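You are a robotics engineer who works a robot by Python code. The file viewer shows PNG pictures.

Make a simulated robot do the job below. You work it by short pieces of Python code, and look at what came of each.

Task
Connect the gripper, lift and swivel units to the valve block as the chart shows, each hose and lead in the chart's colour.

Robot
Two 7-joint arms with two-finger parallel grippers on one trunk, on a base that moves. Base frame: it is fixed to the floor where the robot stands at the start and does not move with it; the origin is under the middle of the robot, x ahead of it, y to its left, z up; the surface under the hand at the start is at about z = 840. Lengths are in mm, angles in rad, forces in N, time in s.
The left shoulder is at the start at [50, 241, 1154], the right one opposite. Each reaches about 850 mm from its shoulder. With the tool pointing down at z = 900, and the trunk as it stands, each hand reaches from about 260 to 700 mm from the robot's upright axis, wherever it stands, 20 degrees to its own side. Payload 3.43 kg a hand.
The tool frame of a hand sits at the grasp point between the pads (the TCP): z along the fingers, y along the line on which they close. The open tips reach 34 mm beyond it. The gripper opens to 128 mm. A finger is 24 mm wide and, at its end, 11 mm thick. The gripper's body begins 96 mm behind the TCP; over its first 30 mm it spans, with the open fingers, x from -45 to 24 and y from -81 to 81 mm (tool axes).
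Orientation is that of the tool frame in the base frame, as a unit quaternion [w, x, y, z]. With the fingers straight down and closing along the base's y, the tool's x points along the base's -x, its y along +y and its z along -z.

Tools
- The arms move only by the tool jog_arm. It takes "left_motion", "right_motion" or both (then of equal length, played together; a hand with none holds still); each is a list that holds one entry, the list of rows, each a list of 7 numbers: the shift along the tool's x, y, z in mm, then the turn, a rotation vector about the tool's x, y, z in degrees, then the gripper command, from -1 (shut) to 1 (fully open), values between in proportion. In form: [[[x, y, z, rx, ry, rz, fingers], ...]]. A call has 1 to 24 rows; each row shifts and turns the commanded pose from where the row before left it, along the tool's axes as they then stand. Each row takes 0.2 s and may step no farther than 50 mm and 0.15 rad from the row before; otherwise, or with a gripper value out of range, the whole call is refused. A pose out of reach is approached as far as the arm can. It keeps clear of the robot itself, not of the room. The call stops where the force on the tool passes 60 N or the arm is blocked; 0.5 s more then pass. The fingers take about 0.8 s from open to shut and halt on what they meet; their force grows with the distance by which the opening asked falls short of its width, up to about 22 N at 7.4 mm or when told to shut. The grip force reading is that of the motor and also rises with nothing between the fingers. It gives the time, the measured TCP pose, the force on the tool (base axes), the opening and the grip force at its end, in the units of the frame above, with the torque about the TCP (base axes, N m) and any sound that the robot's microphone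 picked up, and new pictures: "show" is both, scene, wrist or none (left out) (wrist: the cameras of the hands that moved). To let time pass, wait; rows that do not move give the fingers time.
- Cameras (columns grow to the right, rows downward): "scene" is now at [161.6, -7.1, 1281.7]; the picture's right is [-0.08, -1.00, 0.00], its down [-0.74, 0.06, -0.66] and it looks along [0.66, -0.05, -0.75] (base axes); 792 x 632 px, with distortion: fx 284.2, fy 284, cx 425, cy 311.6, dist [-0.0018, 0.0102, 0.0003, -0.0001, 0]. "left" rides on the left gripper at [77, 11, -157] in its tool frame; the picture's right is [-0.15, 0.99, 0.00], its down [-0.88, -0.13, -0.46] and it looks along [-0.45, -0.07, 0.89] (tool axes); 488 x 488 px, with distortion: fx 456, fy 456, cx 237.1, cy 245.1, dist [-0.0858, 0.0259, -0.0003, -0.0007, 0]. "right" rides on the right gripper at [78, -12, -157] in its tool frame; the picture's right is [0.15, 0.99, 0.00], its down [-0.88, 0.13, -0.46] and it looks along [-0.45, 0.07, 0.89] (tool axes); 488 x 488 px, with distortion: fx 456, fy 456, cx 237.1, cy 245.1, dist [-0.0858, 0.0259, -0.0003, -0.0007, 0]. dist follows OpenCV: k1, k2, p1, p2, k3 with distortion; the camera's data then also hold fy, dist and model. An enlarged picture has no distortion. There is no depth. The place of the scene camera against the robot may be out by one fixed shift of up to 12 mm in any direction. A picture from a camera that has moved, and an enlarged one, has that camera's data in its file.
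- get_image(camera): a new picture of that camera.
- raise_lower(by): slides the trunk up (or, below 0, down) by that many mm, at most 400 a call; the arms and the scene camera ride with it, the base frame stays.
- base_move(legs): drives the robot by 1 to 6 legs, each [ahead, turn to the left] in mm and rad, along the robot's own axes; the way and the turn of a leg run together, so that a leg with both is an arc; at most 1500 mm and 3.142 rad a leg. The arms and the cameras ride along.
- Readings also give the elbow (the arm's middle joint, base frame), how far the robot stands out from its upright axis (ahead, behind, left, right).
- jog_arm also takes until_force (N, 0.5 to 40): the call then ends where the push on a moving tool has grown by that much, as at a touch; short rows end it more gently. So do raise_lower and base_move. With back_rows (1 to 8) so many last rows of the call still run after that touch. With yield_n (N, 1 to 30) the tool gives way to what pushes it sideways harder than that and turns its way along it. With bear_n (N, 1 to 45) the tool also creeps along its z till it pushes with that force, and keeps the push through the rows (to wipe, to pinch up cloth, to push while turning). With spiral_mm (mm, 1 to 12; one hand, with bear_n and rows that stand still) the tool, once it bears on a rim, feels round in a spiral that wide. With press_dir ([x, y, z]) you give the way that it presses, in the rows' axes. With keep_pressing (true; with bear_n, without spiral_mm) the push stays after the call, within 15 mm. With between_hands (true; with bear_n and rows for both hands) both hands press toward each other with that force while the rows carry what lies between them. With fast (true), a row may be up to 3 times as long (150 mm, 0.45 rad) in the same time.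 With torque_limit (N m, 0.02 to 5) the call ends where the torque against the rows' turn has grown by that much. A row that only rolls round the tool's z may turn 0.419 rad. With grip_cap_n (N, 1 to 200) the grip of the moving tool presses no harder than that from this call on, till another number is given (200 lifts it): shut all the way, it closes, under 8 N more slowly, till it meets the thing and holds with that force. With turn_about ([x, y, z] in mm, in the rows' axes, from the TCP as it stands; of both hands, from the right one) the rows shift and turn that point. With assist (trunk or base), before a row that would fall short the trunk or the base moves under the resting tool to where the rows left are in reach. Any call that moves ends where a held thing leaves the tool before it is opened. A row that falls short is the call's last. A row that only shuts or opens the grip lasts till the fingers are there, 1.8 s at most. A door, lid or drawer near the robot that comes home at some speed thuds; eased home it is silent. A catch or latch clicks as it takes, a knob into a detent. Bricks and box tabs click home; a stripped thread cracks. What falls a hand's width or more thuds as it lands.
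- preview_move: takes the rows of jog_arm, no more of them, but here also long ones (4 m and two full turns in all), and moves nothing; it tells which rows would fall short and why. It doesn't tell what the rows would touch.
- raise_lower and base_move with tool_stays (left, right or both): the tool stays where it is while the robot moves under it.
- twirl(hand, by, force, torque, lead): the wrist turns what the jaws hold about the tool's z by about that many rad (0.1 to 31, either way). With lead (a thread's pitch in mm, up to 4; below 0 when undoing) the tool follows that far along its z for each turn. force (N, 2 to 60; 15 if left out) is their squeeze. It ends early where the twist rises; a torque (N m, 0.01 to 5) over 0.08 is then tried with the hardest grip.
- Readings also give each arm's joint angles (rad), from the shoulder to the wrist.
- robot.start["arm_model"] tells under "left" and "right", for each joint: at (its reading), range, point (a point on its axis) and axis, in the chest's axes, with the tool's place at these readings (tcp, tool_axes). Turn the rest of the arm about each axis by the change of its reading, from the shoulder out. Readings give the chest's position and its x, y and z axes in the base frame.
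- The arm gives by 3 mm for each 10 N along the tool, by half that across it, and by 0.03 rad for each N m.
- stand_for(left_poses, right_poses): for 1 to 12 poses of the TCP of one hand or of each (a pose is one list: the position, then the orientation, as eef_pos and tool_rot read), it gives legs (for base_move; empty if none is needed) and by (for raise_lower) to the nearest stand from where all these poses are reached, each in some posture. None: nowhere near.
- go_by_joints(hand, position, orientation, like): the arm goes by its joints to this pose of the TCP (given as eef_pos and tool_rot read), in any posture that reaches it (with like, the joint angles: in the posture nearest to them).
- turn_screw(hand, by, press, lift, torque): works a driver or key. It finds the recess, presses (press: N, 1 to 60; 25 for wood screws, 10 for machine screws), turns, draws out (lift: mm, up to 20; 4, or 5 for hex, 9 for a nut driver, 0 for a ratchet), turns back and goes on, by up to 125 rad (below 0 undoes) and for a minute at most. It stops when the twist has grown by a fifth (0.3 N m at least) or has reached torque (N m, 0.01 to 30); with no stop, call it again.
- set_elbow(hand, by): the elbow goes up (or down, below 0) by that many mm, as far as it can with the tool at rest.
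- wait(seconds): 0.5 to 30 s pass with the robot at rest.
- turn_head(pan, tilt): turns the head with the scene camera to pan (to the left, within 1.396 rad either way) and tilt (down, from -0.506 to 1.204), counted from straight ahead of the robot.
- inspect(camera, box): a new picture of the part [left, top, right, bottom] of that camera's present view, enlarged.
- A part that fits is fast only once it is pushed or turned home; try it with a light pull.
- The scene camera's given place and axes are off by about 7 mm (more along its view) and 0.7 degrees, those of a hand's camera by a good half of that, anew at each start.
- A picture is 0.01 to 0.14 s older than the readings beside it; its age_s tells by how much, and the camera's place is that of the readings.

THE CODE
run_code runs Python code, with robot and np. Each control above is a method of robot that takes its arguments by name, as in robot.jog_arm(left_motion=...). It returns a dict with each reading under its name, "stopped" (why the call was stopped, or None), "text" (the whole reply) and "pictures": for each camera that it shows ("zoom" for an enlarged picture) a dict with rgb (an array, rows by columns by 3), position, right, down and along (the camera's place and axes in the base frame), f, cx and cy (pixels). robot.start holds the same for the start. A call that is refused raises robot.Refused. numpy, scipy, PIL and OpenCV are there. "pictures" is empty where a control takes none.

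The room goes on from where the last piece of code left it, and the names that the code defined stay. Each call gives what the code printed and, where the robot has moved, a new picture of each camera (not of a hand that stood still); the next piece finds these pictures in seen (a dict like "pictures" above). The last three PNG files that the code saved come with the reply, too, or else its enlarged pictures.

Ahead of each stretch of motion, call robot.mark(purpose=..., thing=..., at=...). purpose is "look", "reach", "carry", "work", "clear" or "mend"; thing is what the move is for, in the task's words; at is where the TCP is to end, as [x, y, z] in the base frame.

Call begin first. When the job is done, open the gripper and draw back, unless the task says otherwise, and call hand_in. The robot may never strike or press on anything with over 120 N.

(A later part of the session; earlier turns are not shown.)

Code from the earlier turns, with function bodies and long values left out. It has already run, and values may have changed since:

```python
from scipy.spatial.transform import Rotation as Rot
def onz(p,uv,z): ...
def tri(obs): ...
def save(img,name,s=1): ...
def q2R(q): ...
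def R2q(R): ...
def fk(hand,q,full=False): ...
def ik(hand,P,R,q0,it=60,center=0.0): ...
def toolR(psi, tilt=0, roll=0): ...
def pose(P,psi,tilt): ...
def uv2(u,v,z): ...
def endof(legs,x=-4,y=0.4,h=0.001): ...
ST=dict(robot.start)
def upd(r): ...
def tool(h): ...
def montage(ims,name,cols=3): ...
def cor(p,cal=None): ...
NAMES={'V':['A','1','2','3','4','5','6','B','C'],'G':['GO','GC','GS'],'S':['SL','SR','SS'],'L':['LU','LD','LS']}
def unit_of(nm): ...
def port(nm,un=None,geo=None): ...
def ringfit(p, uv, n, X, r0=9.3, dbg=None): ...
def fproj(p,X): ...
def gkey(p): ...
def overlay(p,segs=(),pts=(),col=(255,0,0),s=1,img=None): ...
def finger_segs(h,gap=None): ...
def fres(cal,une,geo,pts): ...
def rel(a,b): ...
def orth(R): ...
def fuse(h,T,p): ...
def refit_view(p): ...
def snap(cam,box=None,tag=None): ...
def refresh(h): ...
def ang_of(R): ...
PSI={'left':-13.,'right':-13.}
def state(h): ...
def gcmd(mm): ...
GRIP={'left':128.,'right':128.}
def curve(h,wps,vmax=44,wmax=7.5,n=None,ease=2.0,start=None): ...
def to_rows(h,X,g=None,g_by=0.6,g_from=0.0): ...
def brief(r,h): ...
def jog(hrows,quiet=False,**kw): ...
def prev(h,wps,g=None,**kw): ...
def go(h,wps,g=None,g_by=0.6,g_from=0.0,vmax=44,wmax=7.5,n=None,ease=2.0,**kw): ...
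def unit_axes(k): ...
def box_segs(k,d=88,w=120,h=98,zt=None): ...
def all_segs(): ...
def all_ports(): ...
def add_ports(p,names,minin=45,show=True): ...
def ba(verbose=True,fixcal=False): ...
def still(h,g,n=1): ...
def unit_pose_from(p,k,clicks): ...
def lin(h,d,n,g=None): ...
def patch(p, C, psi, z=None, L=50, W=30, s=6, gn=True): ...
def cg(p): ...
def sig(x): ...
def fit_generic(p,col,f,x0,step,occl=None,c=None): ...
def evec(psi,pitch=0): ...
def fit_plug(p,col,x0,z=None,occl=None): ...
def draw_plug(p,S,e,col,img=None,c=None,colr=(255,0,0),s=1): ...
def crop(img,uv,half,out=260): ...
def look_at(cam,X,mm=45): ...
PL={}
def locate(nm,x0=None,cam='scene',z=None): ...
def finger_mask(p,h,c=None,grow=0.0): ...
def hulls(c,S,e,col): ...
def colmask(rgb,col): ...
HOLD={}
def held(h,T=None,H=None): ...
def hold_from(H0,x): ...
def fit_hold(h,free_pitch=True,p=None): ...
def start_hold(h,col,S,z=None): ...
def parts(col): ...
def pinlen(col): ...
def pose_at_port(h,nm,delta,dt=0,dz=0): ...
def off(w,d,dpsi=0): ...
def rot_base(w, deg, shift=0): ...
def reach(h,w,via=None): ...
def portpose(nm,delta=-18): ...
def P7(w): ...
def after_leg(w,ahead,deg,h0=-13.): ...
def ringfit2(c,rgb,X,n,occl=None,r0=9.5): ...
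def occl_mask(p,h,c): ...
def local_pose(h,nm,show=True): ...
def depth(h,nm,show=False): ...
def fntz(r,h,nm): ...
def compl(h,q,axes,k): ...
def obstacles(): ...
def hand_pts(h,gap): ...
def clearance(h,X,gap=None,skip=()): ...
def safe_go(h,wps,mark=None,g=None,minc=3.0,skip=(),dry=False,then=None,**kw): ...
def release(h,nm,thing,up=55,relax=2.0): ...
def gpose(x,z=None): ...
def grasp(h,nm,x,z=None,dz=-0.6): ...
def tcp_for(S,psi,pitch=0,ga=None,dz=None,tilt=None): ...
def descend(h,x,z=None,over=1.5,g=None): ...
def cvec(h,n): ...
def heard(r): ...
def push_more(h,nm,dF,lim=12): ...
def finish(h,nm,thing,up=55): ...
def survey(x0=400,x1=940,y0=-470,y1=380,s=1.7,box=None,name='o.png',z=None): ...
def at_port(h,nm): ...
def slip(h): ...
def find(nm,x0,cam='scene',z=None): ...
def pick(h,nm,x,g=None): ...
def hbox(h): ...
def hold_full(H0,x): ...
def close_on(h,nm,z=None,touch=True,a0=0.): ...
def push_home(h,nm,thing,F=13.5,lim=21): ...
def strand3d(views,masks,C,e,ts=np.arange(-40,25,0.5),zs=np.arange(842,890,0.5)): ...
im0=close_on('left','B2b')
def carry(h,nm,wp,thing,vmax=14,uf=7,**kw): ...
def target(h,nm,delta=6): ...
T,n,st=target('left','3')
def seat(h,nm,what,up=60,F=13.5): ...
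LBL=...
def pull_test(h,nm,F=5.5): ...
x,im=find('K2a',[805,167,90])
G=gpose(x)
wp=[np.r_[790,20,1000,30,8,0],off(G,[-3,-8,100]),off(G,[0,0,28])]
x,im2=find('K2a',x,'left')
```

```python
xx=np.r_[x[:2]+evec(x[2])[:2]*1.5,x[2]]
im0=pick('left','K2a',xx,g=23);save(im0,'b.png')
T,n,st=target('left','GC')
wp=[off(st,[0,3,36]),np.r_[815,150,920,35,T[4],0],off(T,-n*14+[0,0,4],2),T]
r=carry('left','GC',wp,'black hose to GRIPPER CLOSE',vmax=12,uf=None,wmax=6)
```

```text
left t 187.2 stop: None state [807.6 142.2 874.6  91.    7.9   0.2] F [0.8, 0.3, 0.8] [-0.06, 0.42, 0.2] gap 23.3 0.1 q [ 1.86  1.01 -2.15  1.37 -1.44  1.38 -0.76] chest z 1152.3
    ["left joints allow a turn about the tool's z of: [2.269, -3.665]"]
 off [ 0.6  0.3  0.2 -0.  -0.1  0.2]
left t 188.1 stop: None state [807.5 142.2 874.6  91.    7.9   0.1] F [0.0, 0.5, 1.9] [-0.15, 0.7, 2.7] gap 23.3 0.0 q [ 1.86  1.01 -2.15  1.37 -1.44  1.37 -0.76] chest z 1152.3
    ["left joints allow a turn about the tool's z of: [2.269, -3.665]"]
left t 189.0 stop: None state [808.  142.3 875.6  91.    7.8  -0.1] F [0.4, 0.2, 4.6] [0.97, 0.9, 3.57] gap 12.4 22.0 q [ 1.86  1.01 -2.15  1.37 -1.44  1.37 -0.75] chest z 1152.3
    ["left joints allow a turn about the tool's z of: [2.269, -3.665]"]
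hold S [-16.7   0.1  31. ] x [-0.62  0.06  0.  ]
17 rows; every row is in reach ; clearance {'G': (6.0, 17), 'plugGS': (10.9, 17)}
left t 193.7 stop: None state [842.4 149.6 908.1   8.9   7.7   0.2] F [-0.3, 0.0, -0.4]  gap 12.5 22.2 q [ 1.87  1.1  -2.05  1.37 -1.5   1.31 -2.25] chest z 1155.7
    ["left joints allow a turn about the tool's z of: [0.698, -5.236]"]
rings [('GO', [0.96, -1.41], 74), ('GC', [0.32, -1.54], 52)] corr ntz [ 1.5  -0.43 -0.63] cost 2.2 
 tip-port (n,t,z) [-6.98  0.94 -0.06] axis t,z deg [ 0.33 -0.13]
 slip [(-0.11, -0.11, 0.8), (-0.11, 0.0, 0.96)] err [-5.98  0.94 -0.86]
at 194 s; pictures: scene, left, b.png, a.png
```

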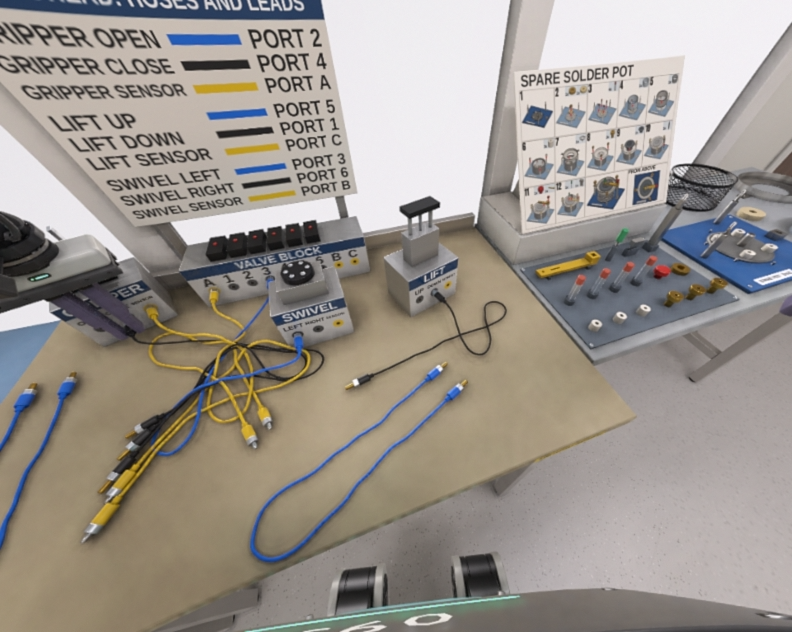

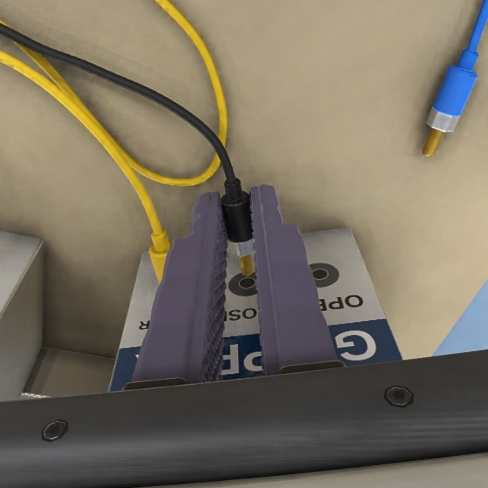

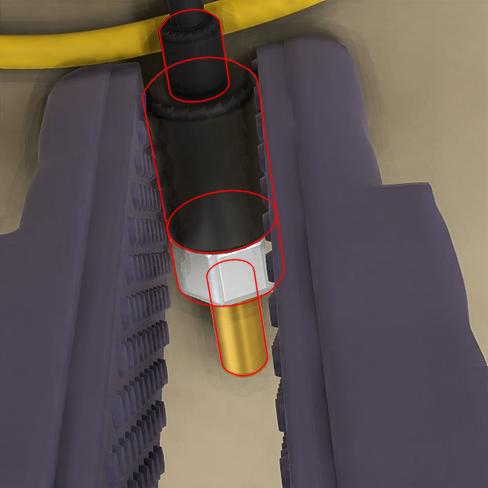

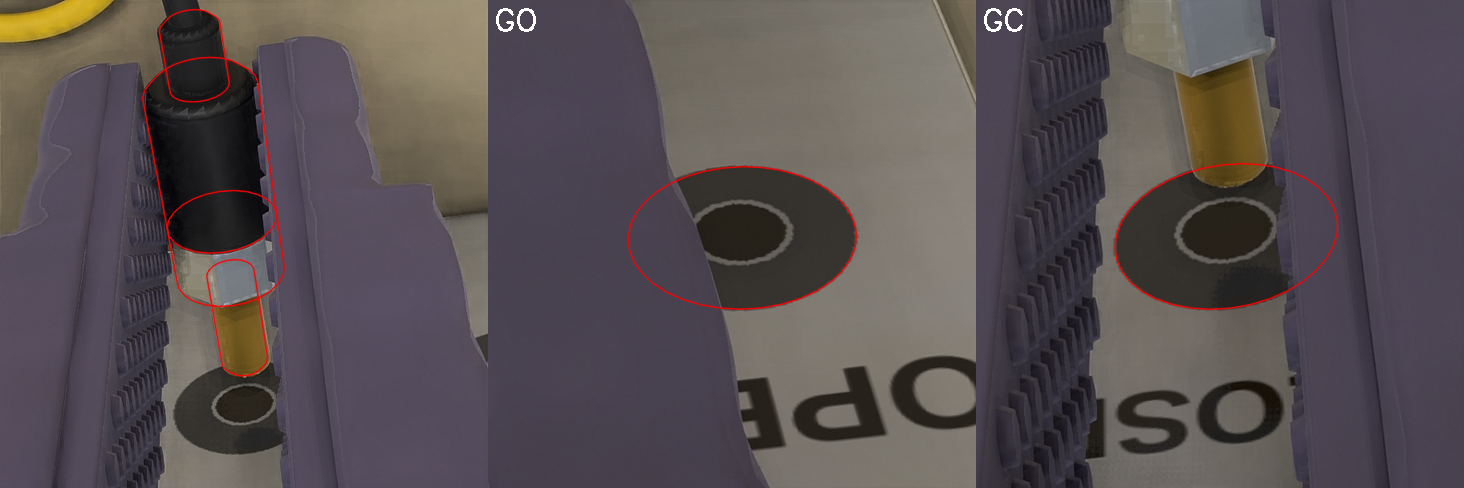

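```python
if seat('left','GC','black hose',up=70):
    survey(450,900,-200,330,2.4);save(snap('scene',[85,390,217,495])['rgb'],'b.png')
```

```text
left t 196.2 stop: None state [864.8 151.9 909.2   8.4   6.6   0.3] F [-13.8, -1.2, 0.2] [-13.77, -2.14, -0.28] gap 12.5 22.0 q [ 1.84  1.03 -2.06  1.2  -1.43  1.3  -2.36] chest z 1157.3
    ["left joints allow a turn about the tool's z of: [0.524, -5.411]", 'heard: snap']
 F ntz [-13.9  -0.1  -0.3] tip [13.6  -0.21  1.07] slip [(0.0, -0.11, 0.81), (0.44, -0.22, 0.9)]
left t 197.3 stop: None state [864.6 152.  908.3   8.6   8.3   0.3] F [6.7, 2.3, -0.5] [5.48, 2.07, -0.88] gap 12.5 22.2 q [ 1.86  1.05 -2.07  1.26 -1.47  1.28 -2.32] chest z 1156.5
    ["left joints allow a turn about the tool's z of: [0.698, -5.236]"]
 pull F ntz [ 5.7  1.2 -0.9] tip [13.78 -0.11  0.83] slip [(0.0, -0.11, 0.82), (0.44, -0.22, 0.89)] HOLDS
left t 199.0 stop: None state [855.6 151.3 979.3   8.7   7.8  -0. ] F [-0.4, -1.2, -0.9]  gap 26.7 0.1 q [ 1.98  1.07 -2.01  1.28 -1.46  1.46 -2.32] chest z 1157.1
    ["left joints allow a turn about the tool's z of: [0.698, -5.411]"]
at 199 s; pictures: scene, left, a.png, o.png, b.png
```

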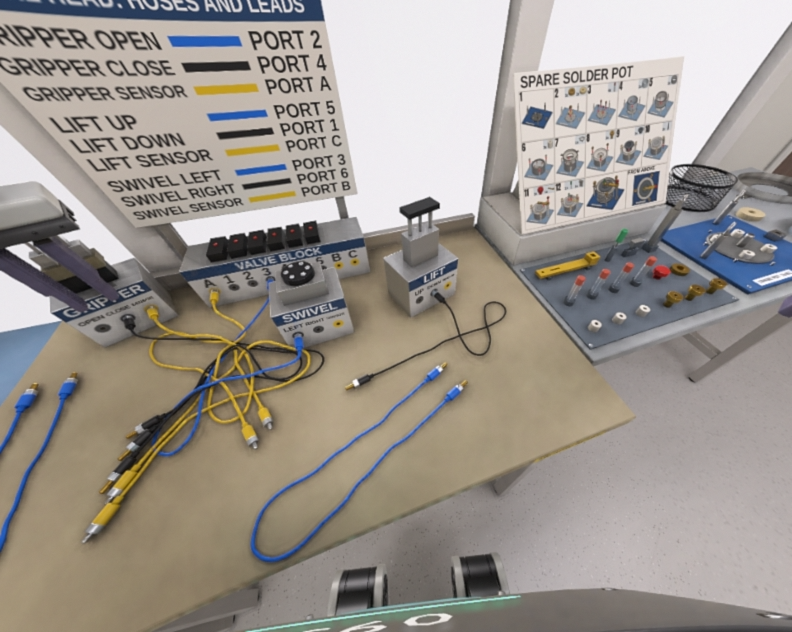

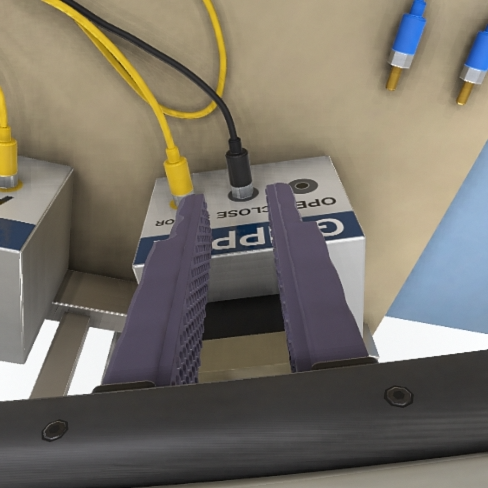

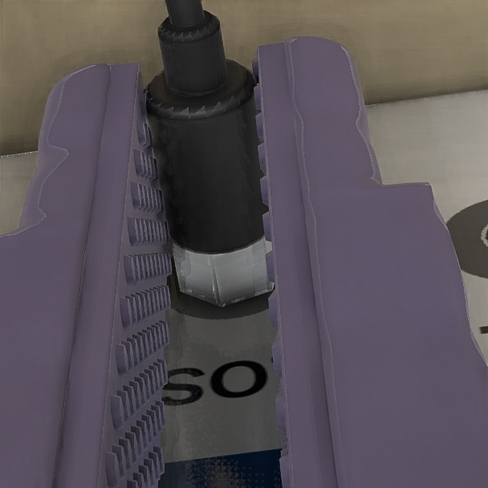

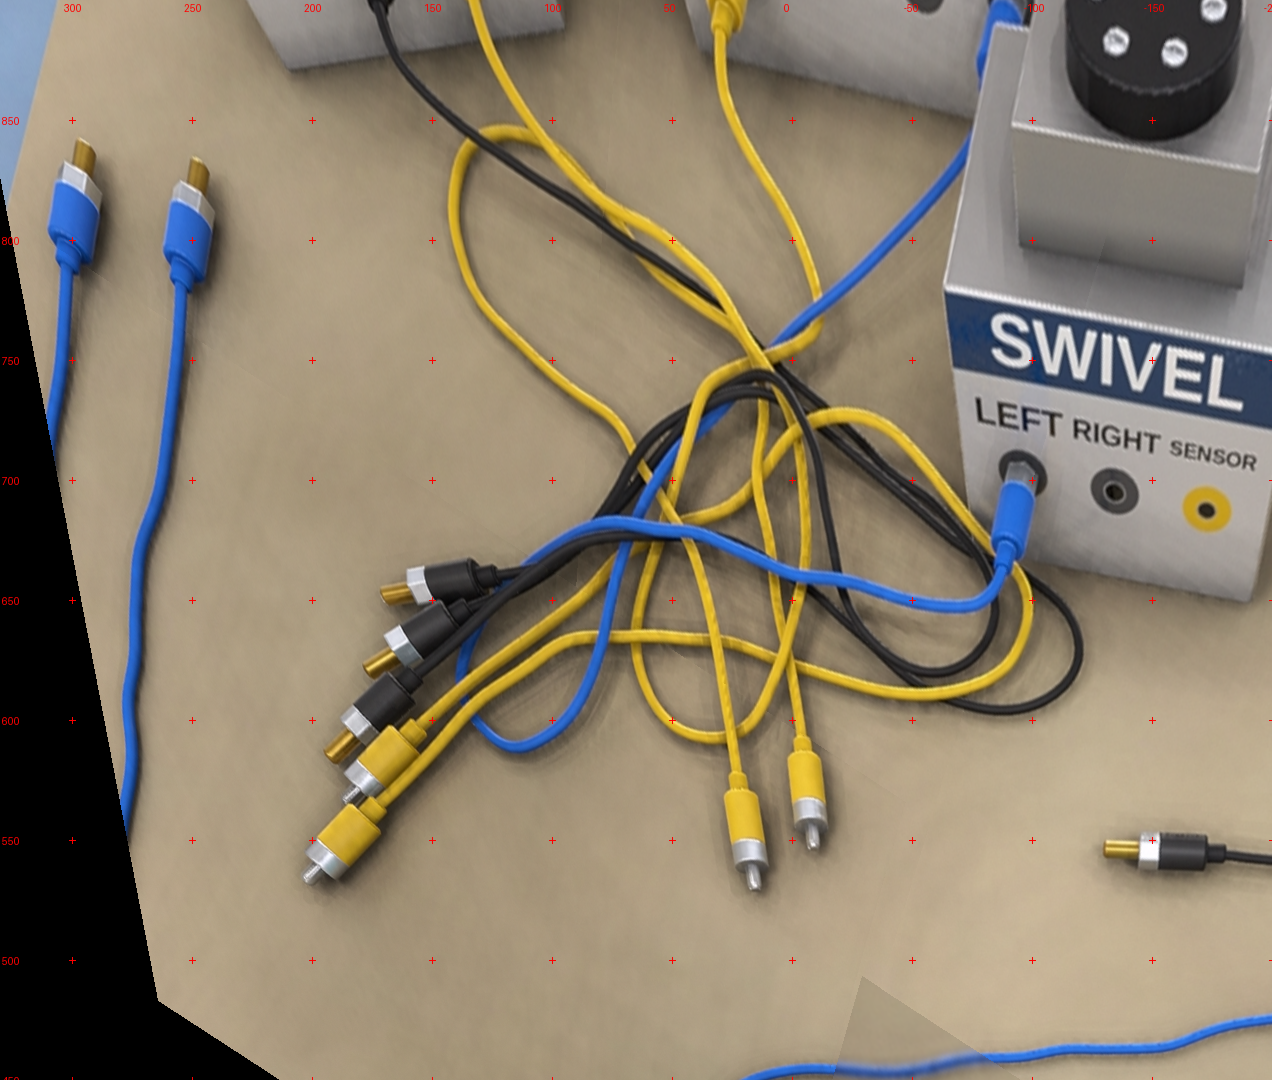

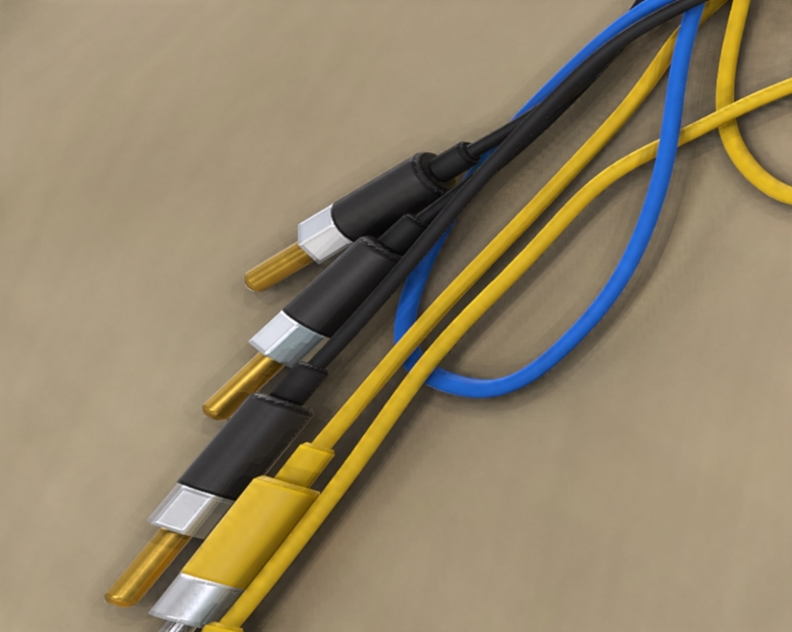

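```python
x,im=find('B1b',PL['B1b'],'left');G=gpose(x)
wp=[off(G,[8,-15,100]),off(G,[0,0,60]),off(G,[0,0,28])]
r=safe_go('left',wp,('reach','blue hose for GRIPPER OPEN',G),g=25,then=G,vmax=36)
x,im2=find('B1b',x,'left');montage([im,im2],'c.png')
im0=pick('left','B1b',x);save(im0,'b.png')
T,n,st=target('left','GO')
wp=[off(st,[4,0,42]),off(T,-n*26+[0,8,8],-6),T]
r=carry('left','GO',wp,'blue hose to GRIPPER OPEN',vmax=18,uf=None)
```

```text
B1b left [815.5 249.4  -9.5] -631
6 rows; every row is in reach ; clearance {'G': (17.5, 1), 'Gup': (27.7, 1)}
left t 200.7 stop: None state [793.9 253.1 902.5  -9.8   8.    0.1] F [-0.1, 0.0, 0.7]  gap 24.4 0.1 q [ 1.93  1.48 -2.03  1.57 -1.6   1.35 -2.72] chest z 1157.1
    ["left joints allow a turn about the tool's z of: [0.175, -5.585]"]
B1b left [813.9 248.4  -9.6] -391
left t 202.4 stop: None state [791.3 251.5 875.   -9.8   7.9   0.1] F [-0.2, 0.4, 2.0] [-0.08, 0.63, 1.78] gap 24.4 0.1 q [ 1.87  1.47 -2.05  1.57 -1.6   1.26 -2.71] chest z 1157.1
    ["left joints allow a turn about the tool's z of: [0.175, -5.585]"]
 off [-1.4 -0.5  0.6 -0.1 -0.1  0.1]
left t 203.2 stop: None state [791.6 251.2 874.9  -9.1   7.9   0.1] F [0.1, 0.5, 2.3] [-0.73, -0.28, 2.22] gap 12.6 21.4 q [ 1.87  1.47 -2.05  1.57 -1.6   1.26 -2.7 ] chest z 1157.1
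    ["left joints allow a turn about the tool's z of: [0.175, -5.585]"]
hold S [-18.6   0.   31.3] x [1.26 0.   0.  ]
8 rows; every row is in reach ; clearance {'G': (6.0, 8), 'plugGC': (11.0, 8)}
left t 205.3 stop: None state [837.6 183.8 909.8   8.1   7.7  -0.2] F [-0.6, 0.2, -0.6]  gap 12.6 22.0 q [ 1.91  1.19 -2.08  1.4  -1.51  1.31 -2.33] chest z 1156.7
    ["left joints allow a turn about the tool's z of: [0.698, -5.236]"]
rings [('GO', [0.13, -0.39], 50)] corr ntz [ 0.14 -0.11  0.13] cost 0.0 
 tip-port (n,t,z) [-6.19 -0.75  2.32] axis t,z deg [-0.43 -0.17]
 slip [(0.0, -0.11, 0.92), (0.56, 0.0, 0.93)] err [-5.19 -0.75  1.52]
at 205 s; pictures: scene, left, c.png, b.png, a.png
```

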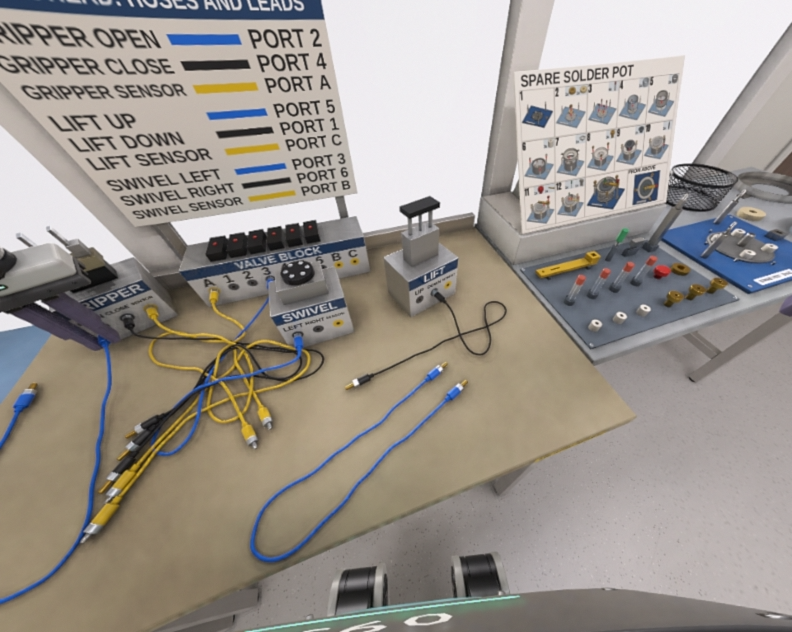

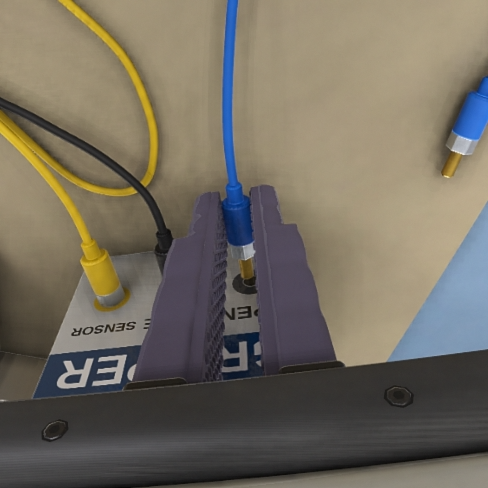

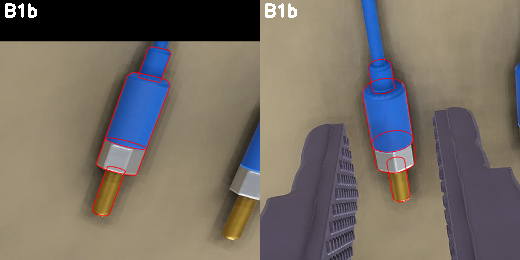

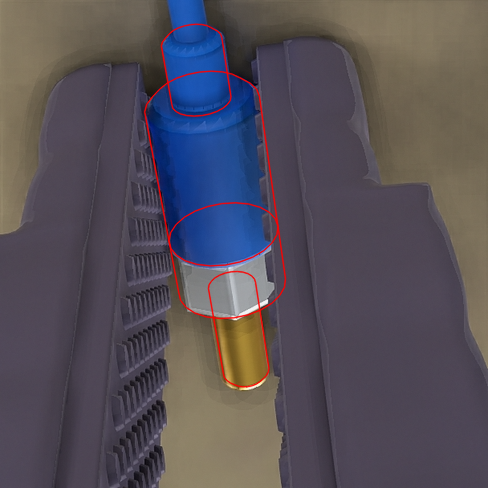

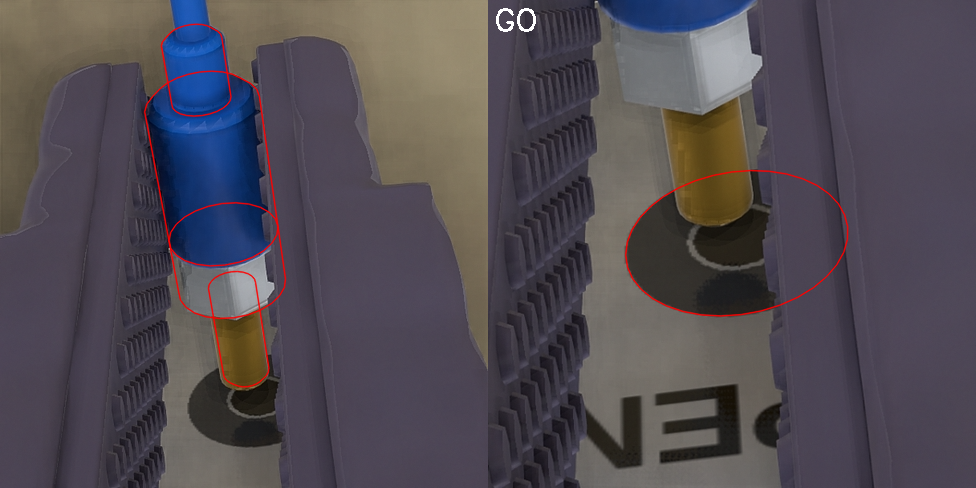

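```python
if seat('left','GO','blue hose',up=70):
    survey(450,900,-200,330,2.4)
```

```text
left t 207.9 stop: None state [857.1 187.9 908.4   8.    6.6  -0.1] F [-16.4, -0.3, 3.9] [-15.9, -0.98, 3.42] gap 12.6 22.0 q [ 1.86  1.12 -2.06  1.24 -1.45  1.31 -2.42] chest z 1155.3
    ["left joints allow a turn about the tool's z of: [0.524, -5.411]", 'heard: snap']
 F ntz [-15.9   1.4   3.4] tip [12.91  0.5   0.01] slip [(-0.11, -0.11, 0.91), (1.11, -0.33, 0.83)]
left t 209.0 stop: None state [856.6 188.2 908.1   8.3   8.3  -0.3] F [5.3, 1.7, 1.0] [4.08, 1.84, 0.99] gap 12.6 22.1 q [ 1.93  1.14 -2.14  1.3  -1.46  1.27 -2.38] chest z 1152.0
    ["left joints allow a turn about the tool's z of: [0.524, -5.411]"]
 pull F ntz [4.3 1.2 1. ] tip [13.37  0.91  0.85] slip [(-0.11, -0.11, 0.92), (0.67, -0.22, 0.83)] HOLDS
left t 210.7 stop: None state [847.8 185.1 977.    8.3   7.9  -0. ] F [0.6, -0.4, -0.2]  gap 26.3 0.1 q [ 2.06  1.15 -2.08  1.32 -1.46  1.46 -2.38] chest z 1152.0
    ["left joints allow a turn about the tool's z of: [0.524, -5.411]"]
at 211 s; pictures: scene, left, a.png, o.png
```

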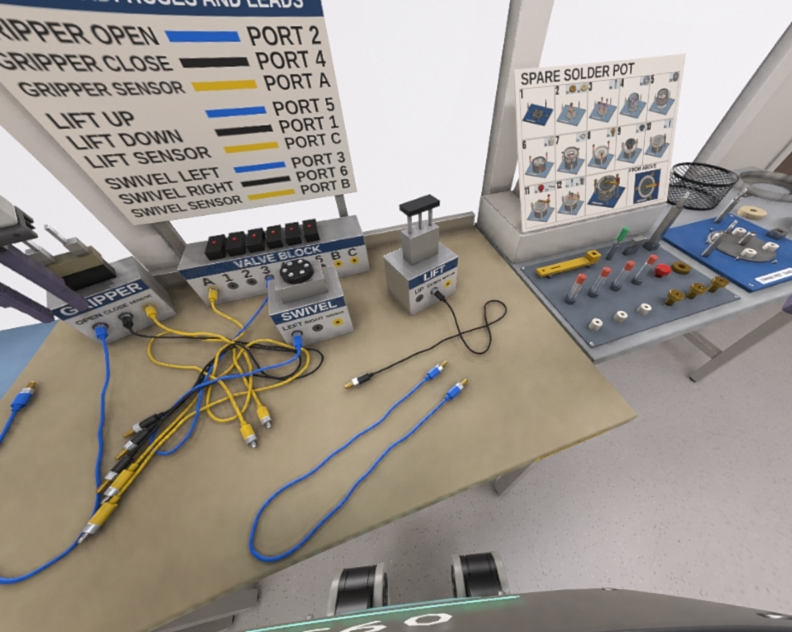

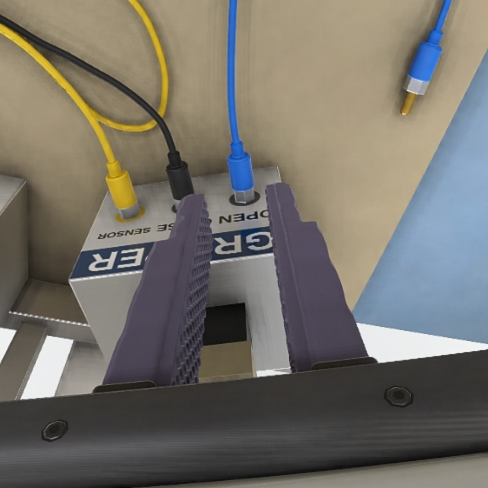

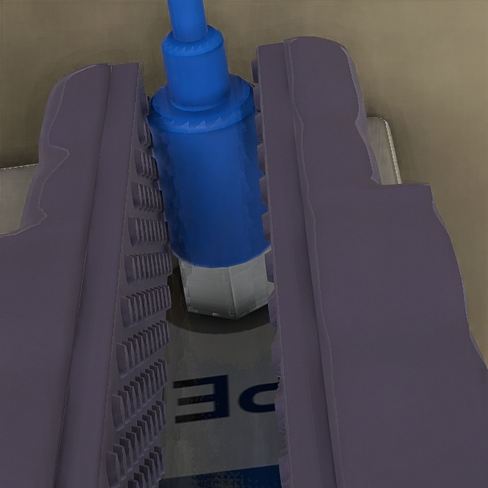

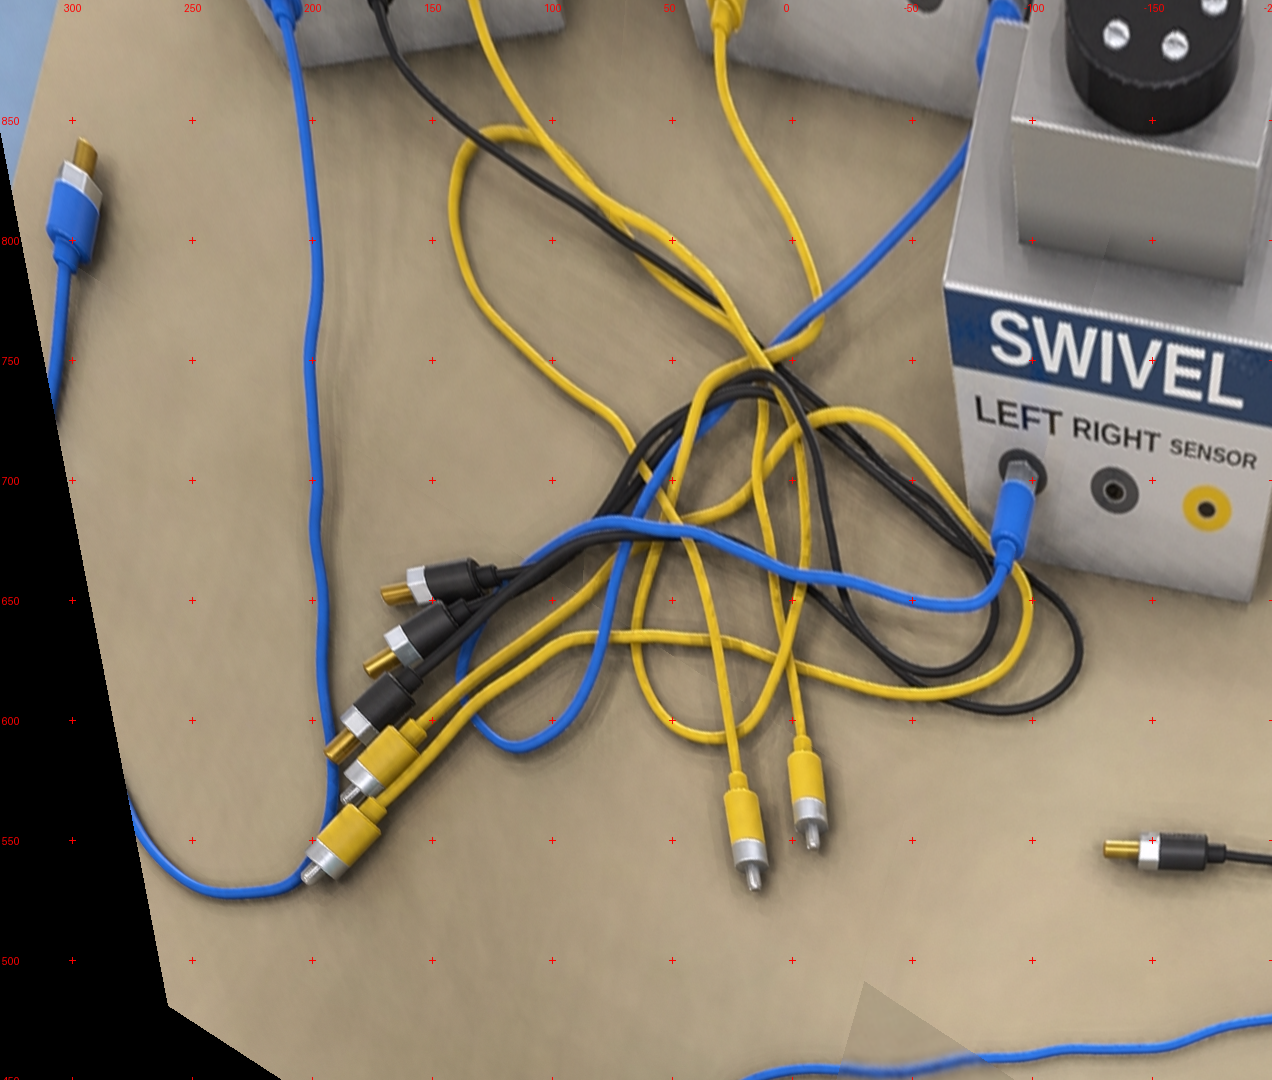

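```python
x,im=find('K2b',[654,160,103]);x3,im3=find('K3a',[627,166,128])
G=gpose(x);Gf=off(G,evec(x[2])*38+evec(x[2]-90)*3)
wp=[np.r_[760,195,990,50,8,0],off(Gf,[0,0,90]),off(Gf,[0,0,32])]
r=safe_go('left',wp,('reach','black hose for port 4',G),g=20,then=G,vmax=36)
p=snap('left',[120,20,420,320]);c=cg(p);im1=draw_plug(p,np.r_[x[:2],847.5],evec(x[2]),'K');im1=draw_plug(p,np.r_[x3[:2],847.5],evec(x3[2]),'K',img=im1)
save(im1,'a.png',1.5);save(snap('left',[170,0,330,160])['rgb'],'b.png',1.5);montage([im,im3],'c.png')
```

```text
K2b scene [650.6 154.   94.9] -1012
K3a scene [625.1 162.3 120. ] -1142
14 rows; every row is in reach ; clearance {'G': (19.7, 1), 'Gup': (29.6, 1)}
left t 213.8 stop: None state [650.4 170.5 906.1  94.9   7.7   0.2] F [-0.7, 0.1, -0.1]  gap 20.6 0.1 q [ 2.02  1.44 -2.11  2.09 -1.61  1.59 -0.36] chest z 1156.4
    ["left joints allow a turn about the tool's z of: [2.618, -3.316]"]
at 214 s; pictures: scene, left, a.png, b.png, c.png
```

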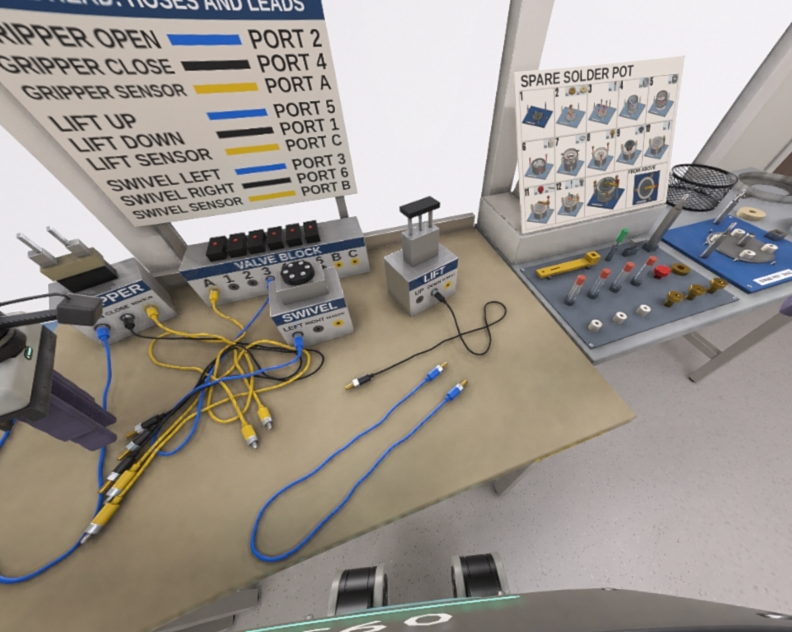

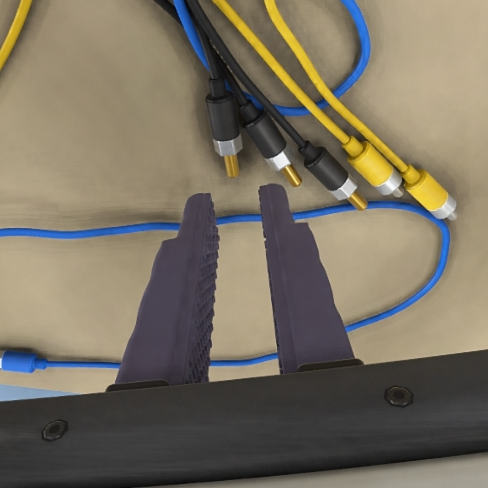

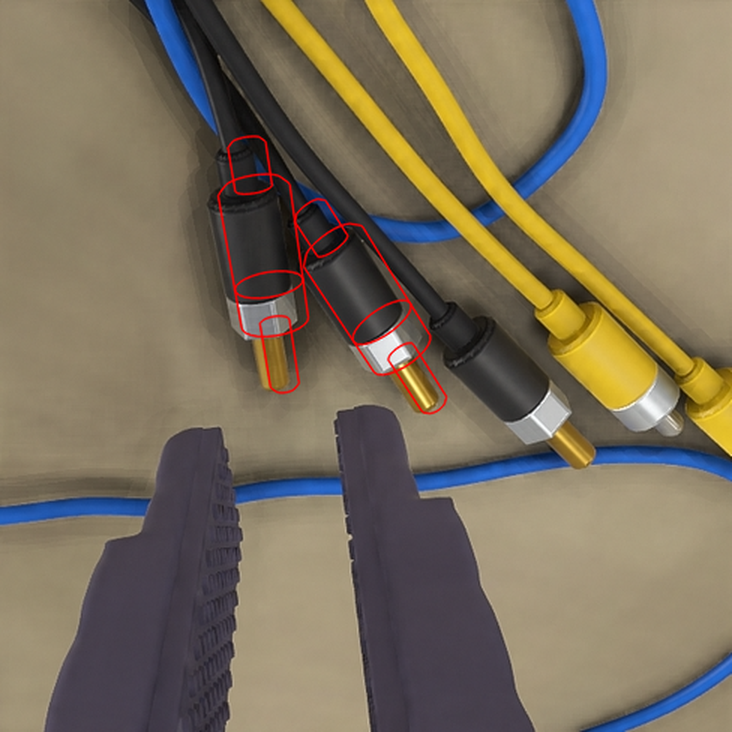

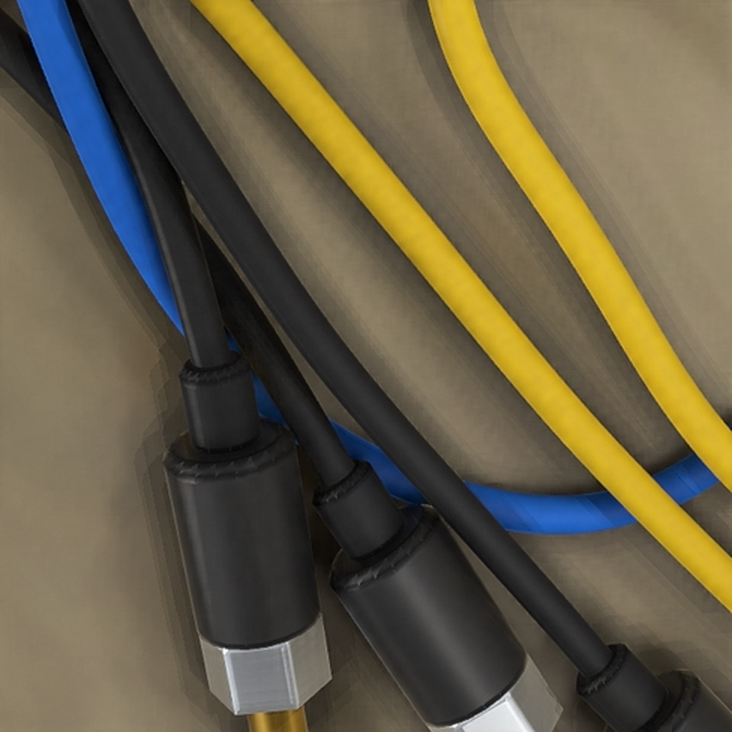

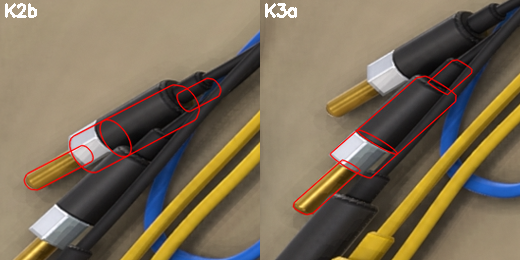

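```python
def from_clicks(p,tip,boot,col,z=847.5):
    c=cg(p);T=onz(c,tip,z);B=onz(c,boot,z);e=(T-B)/np.linalg.norm(T-B);S=(T+B)/2+e*(35.6-pinlen(col))/2;return np.r_[S[:2],np.degrees(np.arctan2(e[1],e[0]))]
xa=from_clicks(p,(275/1.5,383/1.5),(233/1.5,157/1.5),'K');xb=from_clicks(p,(425/1.5,403/1.5),(309/1.5,213/1.5),'K');print(xa,xb)
xa2,f=fit_plug(p,'K',xa);xb2,f=fit_plug(p,'K',xb);print(xa2,xb2)
im1=draw_plug(p,np.r_[xa[:2],847.5],evec(xa[2]),'K');im1=draw_plug(p,np.r_[xb[:2],847.5],evec(xb[2]),'K',img=im1)
def footprint(w,gap,z=None):
    R=toolR(*w[3:]);S=[]
    for s in(1,-1):
        c=[w[:3]+R@np.array([x_,s*y_,34]) for x_,y_ in((12,gap/2),(-12,gap/2),(-12,gap/2+11.5),(12,gap/2+11.5))]
        if z is not None: c=[np.r_[q[:2],z] for q in c]
        S+=[(c[i],c[(i+1)%4]) for i in range(4)]
    return S
G=gpose(xa);W1=off(G,evec(xa[2])*37+evec(xa[2]-90)*4)
im1=overlay(cg(p),footprint(W1,19,847.5),img=im1,col=(0,255,0));im1=overlay(cg(p),footprint(G,19,847.5),img=im1,col=(255,255,255));save(im1,'a.png',1.8)
```

```text
[652.63  154.87   96.073] [626.238 162.655 118.614]
[652.6   154.738  95.73 ] [626.632 162.536 121.019]
at 214 s; pictures: a.png
```

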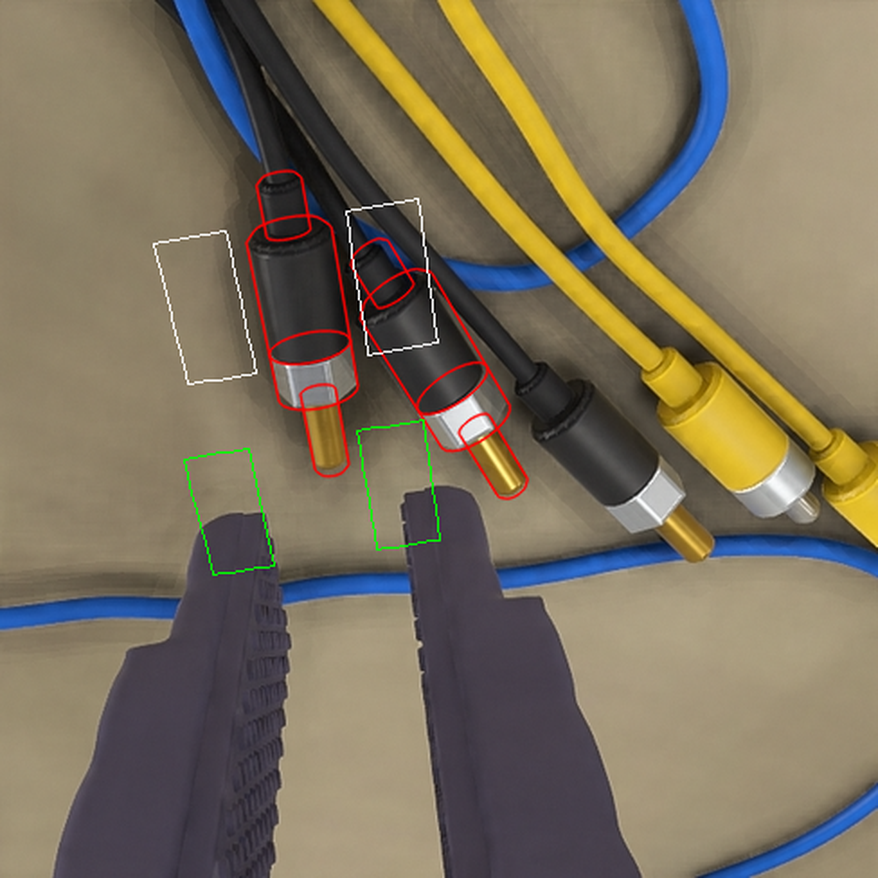

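```python
xa=xa2;G=gpose(xa);e=evec(xa[2]);tt=evec(xa[2]+90)
W1=off(G,e*37-tt*2+[0,0,0.6])
X=curve('left',[off(W1,[0,0,16]),W1],vmax=9,ease=1.5)
r=jog({'left':to_rows('left',X,13,0.3)+still('left',13,1)},show='none',until_force=6);print(state('left')-W1)
p=snap('left',[160,100,330,270]);save(p['rgb'],'a.png')
if not r['stopped'] and abs(r['left_force'][2])<3:
    r=jog({'left':still('left',0,1)},show='none')
    p=snap('left',[160,100,330,270]);save(p['rgb'],'b.png')
```

```text
left t 215.4 stop: None state [652.4 171.4 877.9  95.4   8.   -0.2] F [-0.5, 0.6, 0.1]  gap 13.6 0.0 q [ 1.96  1.43 -2.14  2.07 -1.66  1.52 -0.34] chest z 1156.4
    ["left joints allow a turn about the tool's z of: [2.618, -3.316]"]
[-0.604  1.019  1.347 -0.319  0.036 -0.167]
left t 216.0 stop: None state [653.1 171.8 878.   95.9   8.1  -0.2] F [0.0, 0.9, 0.0] [0.34, 0.1, 0.26] gap 5.2 22.1 q [ 1.96  1.42 -2.13  2.07 -1.66  1.52 -0.33] chest z 1156.4
    ["left joints allow a turn about the tool's z of: [2.618, -3.316]"]
at 216 s; pictures: scene, left, a.png, b.png
```

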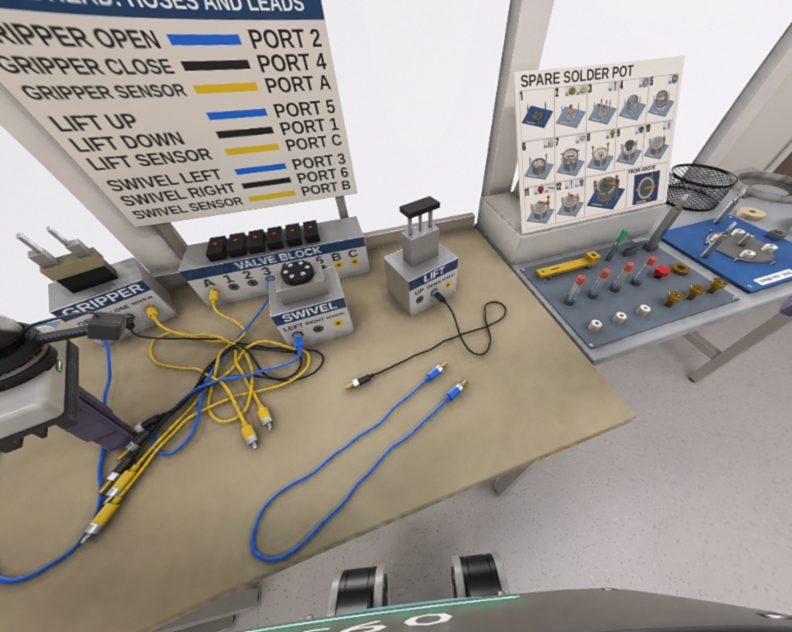

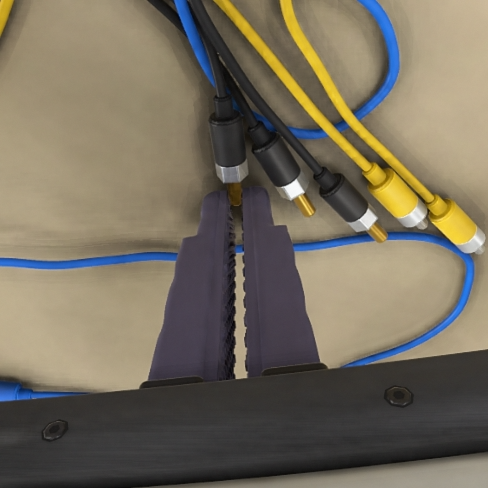

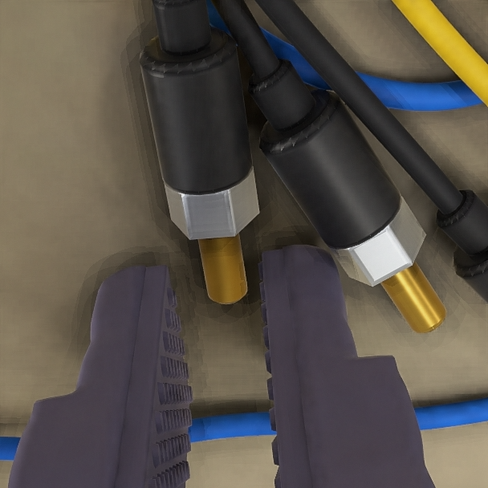

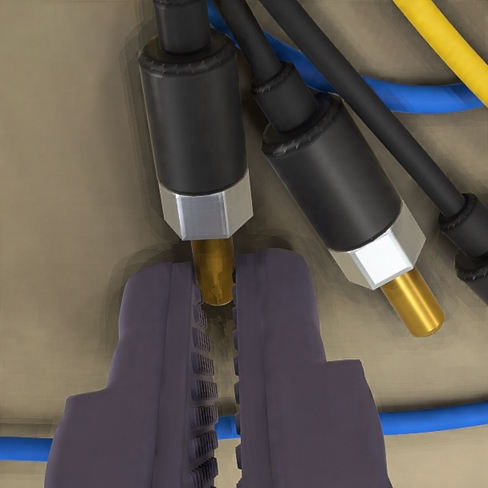

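```python
def shift_by_pin(h,x_now,x_new,thing,vmax=8):
    st=state(h);d=x_new[2]-x_now[2];Rz=Rot.from_euler('z',d,degrees=True)
    W=np.r_[np.r_[x_new[:2],0]+Rz.apply(st[:3]-np.r_[x_now[:2],0]),st[3]+d,st[4],0]
    robot.mark(purpose='carry',thing=thing,at=[float(v) for v in W[:3]])
    return go(h,[off((st+W)/2,[0,0,5]),off(W,[0,0,0.5])],vmax=vmax,wmax=5,show='none',until_force=7)
def rise_over(h,x,thing,g=24):
    G=gpose(x);st=state(h);G[3]+=360*round((st[3]-G[3])/360)
    robot.mark(purpose='reach',thing=thing,at=[float(v) for v in G[:3]])
    X=curve(h,[off(st,[0,0,27]),off(G,[0,0,26])],vmax=16);rows=still(h,g,2);GRIP[h]=g;PSI[h]=G[3]
    return jog({h:rows+to_rows(h,X)},show='none')
xn=np.array([693,160,66.])
r=shift_by_pin('left',xa,xn,'black hose for port 4 (clear of its neighbour)')
r=rise_over('left',xn,'black hose for port 4')
x,im=find('K2b',xn,'left');save(im,'a.png');save(snap('left',[130,0,370,240])['rgb'],'b.png',1.5);save(snap('scene',[130,335,290,462])['rgb'],'c.png')
```

```text
left t 218.6 stop: None state [703.4 173.8 877.4  66.    7.8   0. ] F [0.6, 0.4, 0.2]  gap 5.2 22.4 q [ 1.92  1.38 -2.1   1.94 -1.69  1.45 -0.94] chest z 1156.4
    ["left joints allow a turn about the tool's z of: [1.92, -3.84]"]
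left t 221.0 stop: None state [683.9 140.3 902.9  66.1   8.   -0. ] F [0.1, 0.0, -0.4]  gap 23.9 0.1 q [ 1.99  1.32 -2.12  2.01 -1.64  1.5  -0.82] chest z 1157.0
    ["left joints allow a turn about the tool's z of: [2.094, -3.665]"]
K2b left [729. 231.  34.] 0
at 221 s; pictures: scene, left, a.png, b.png, c.png
```

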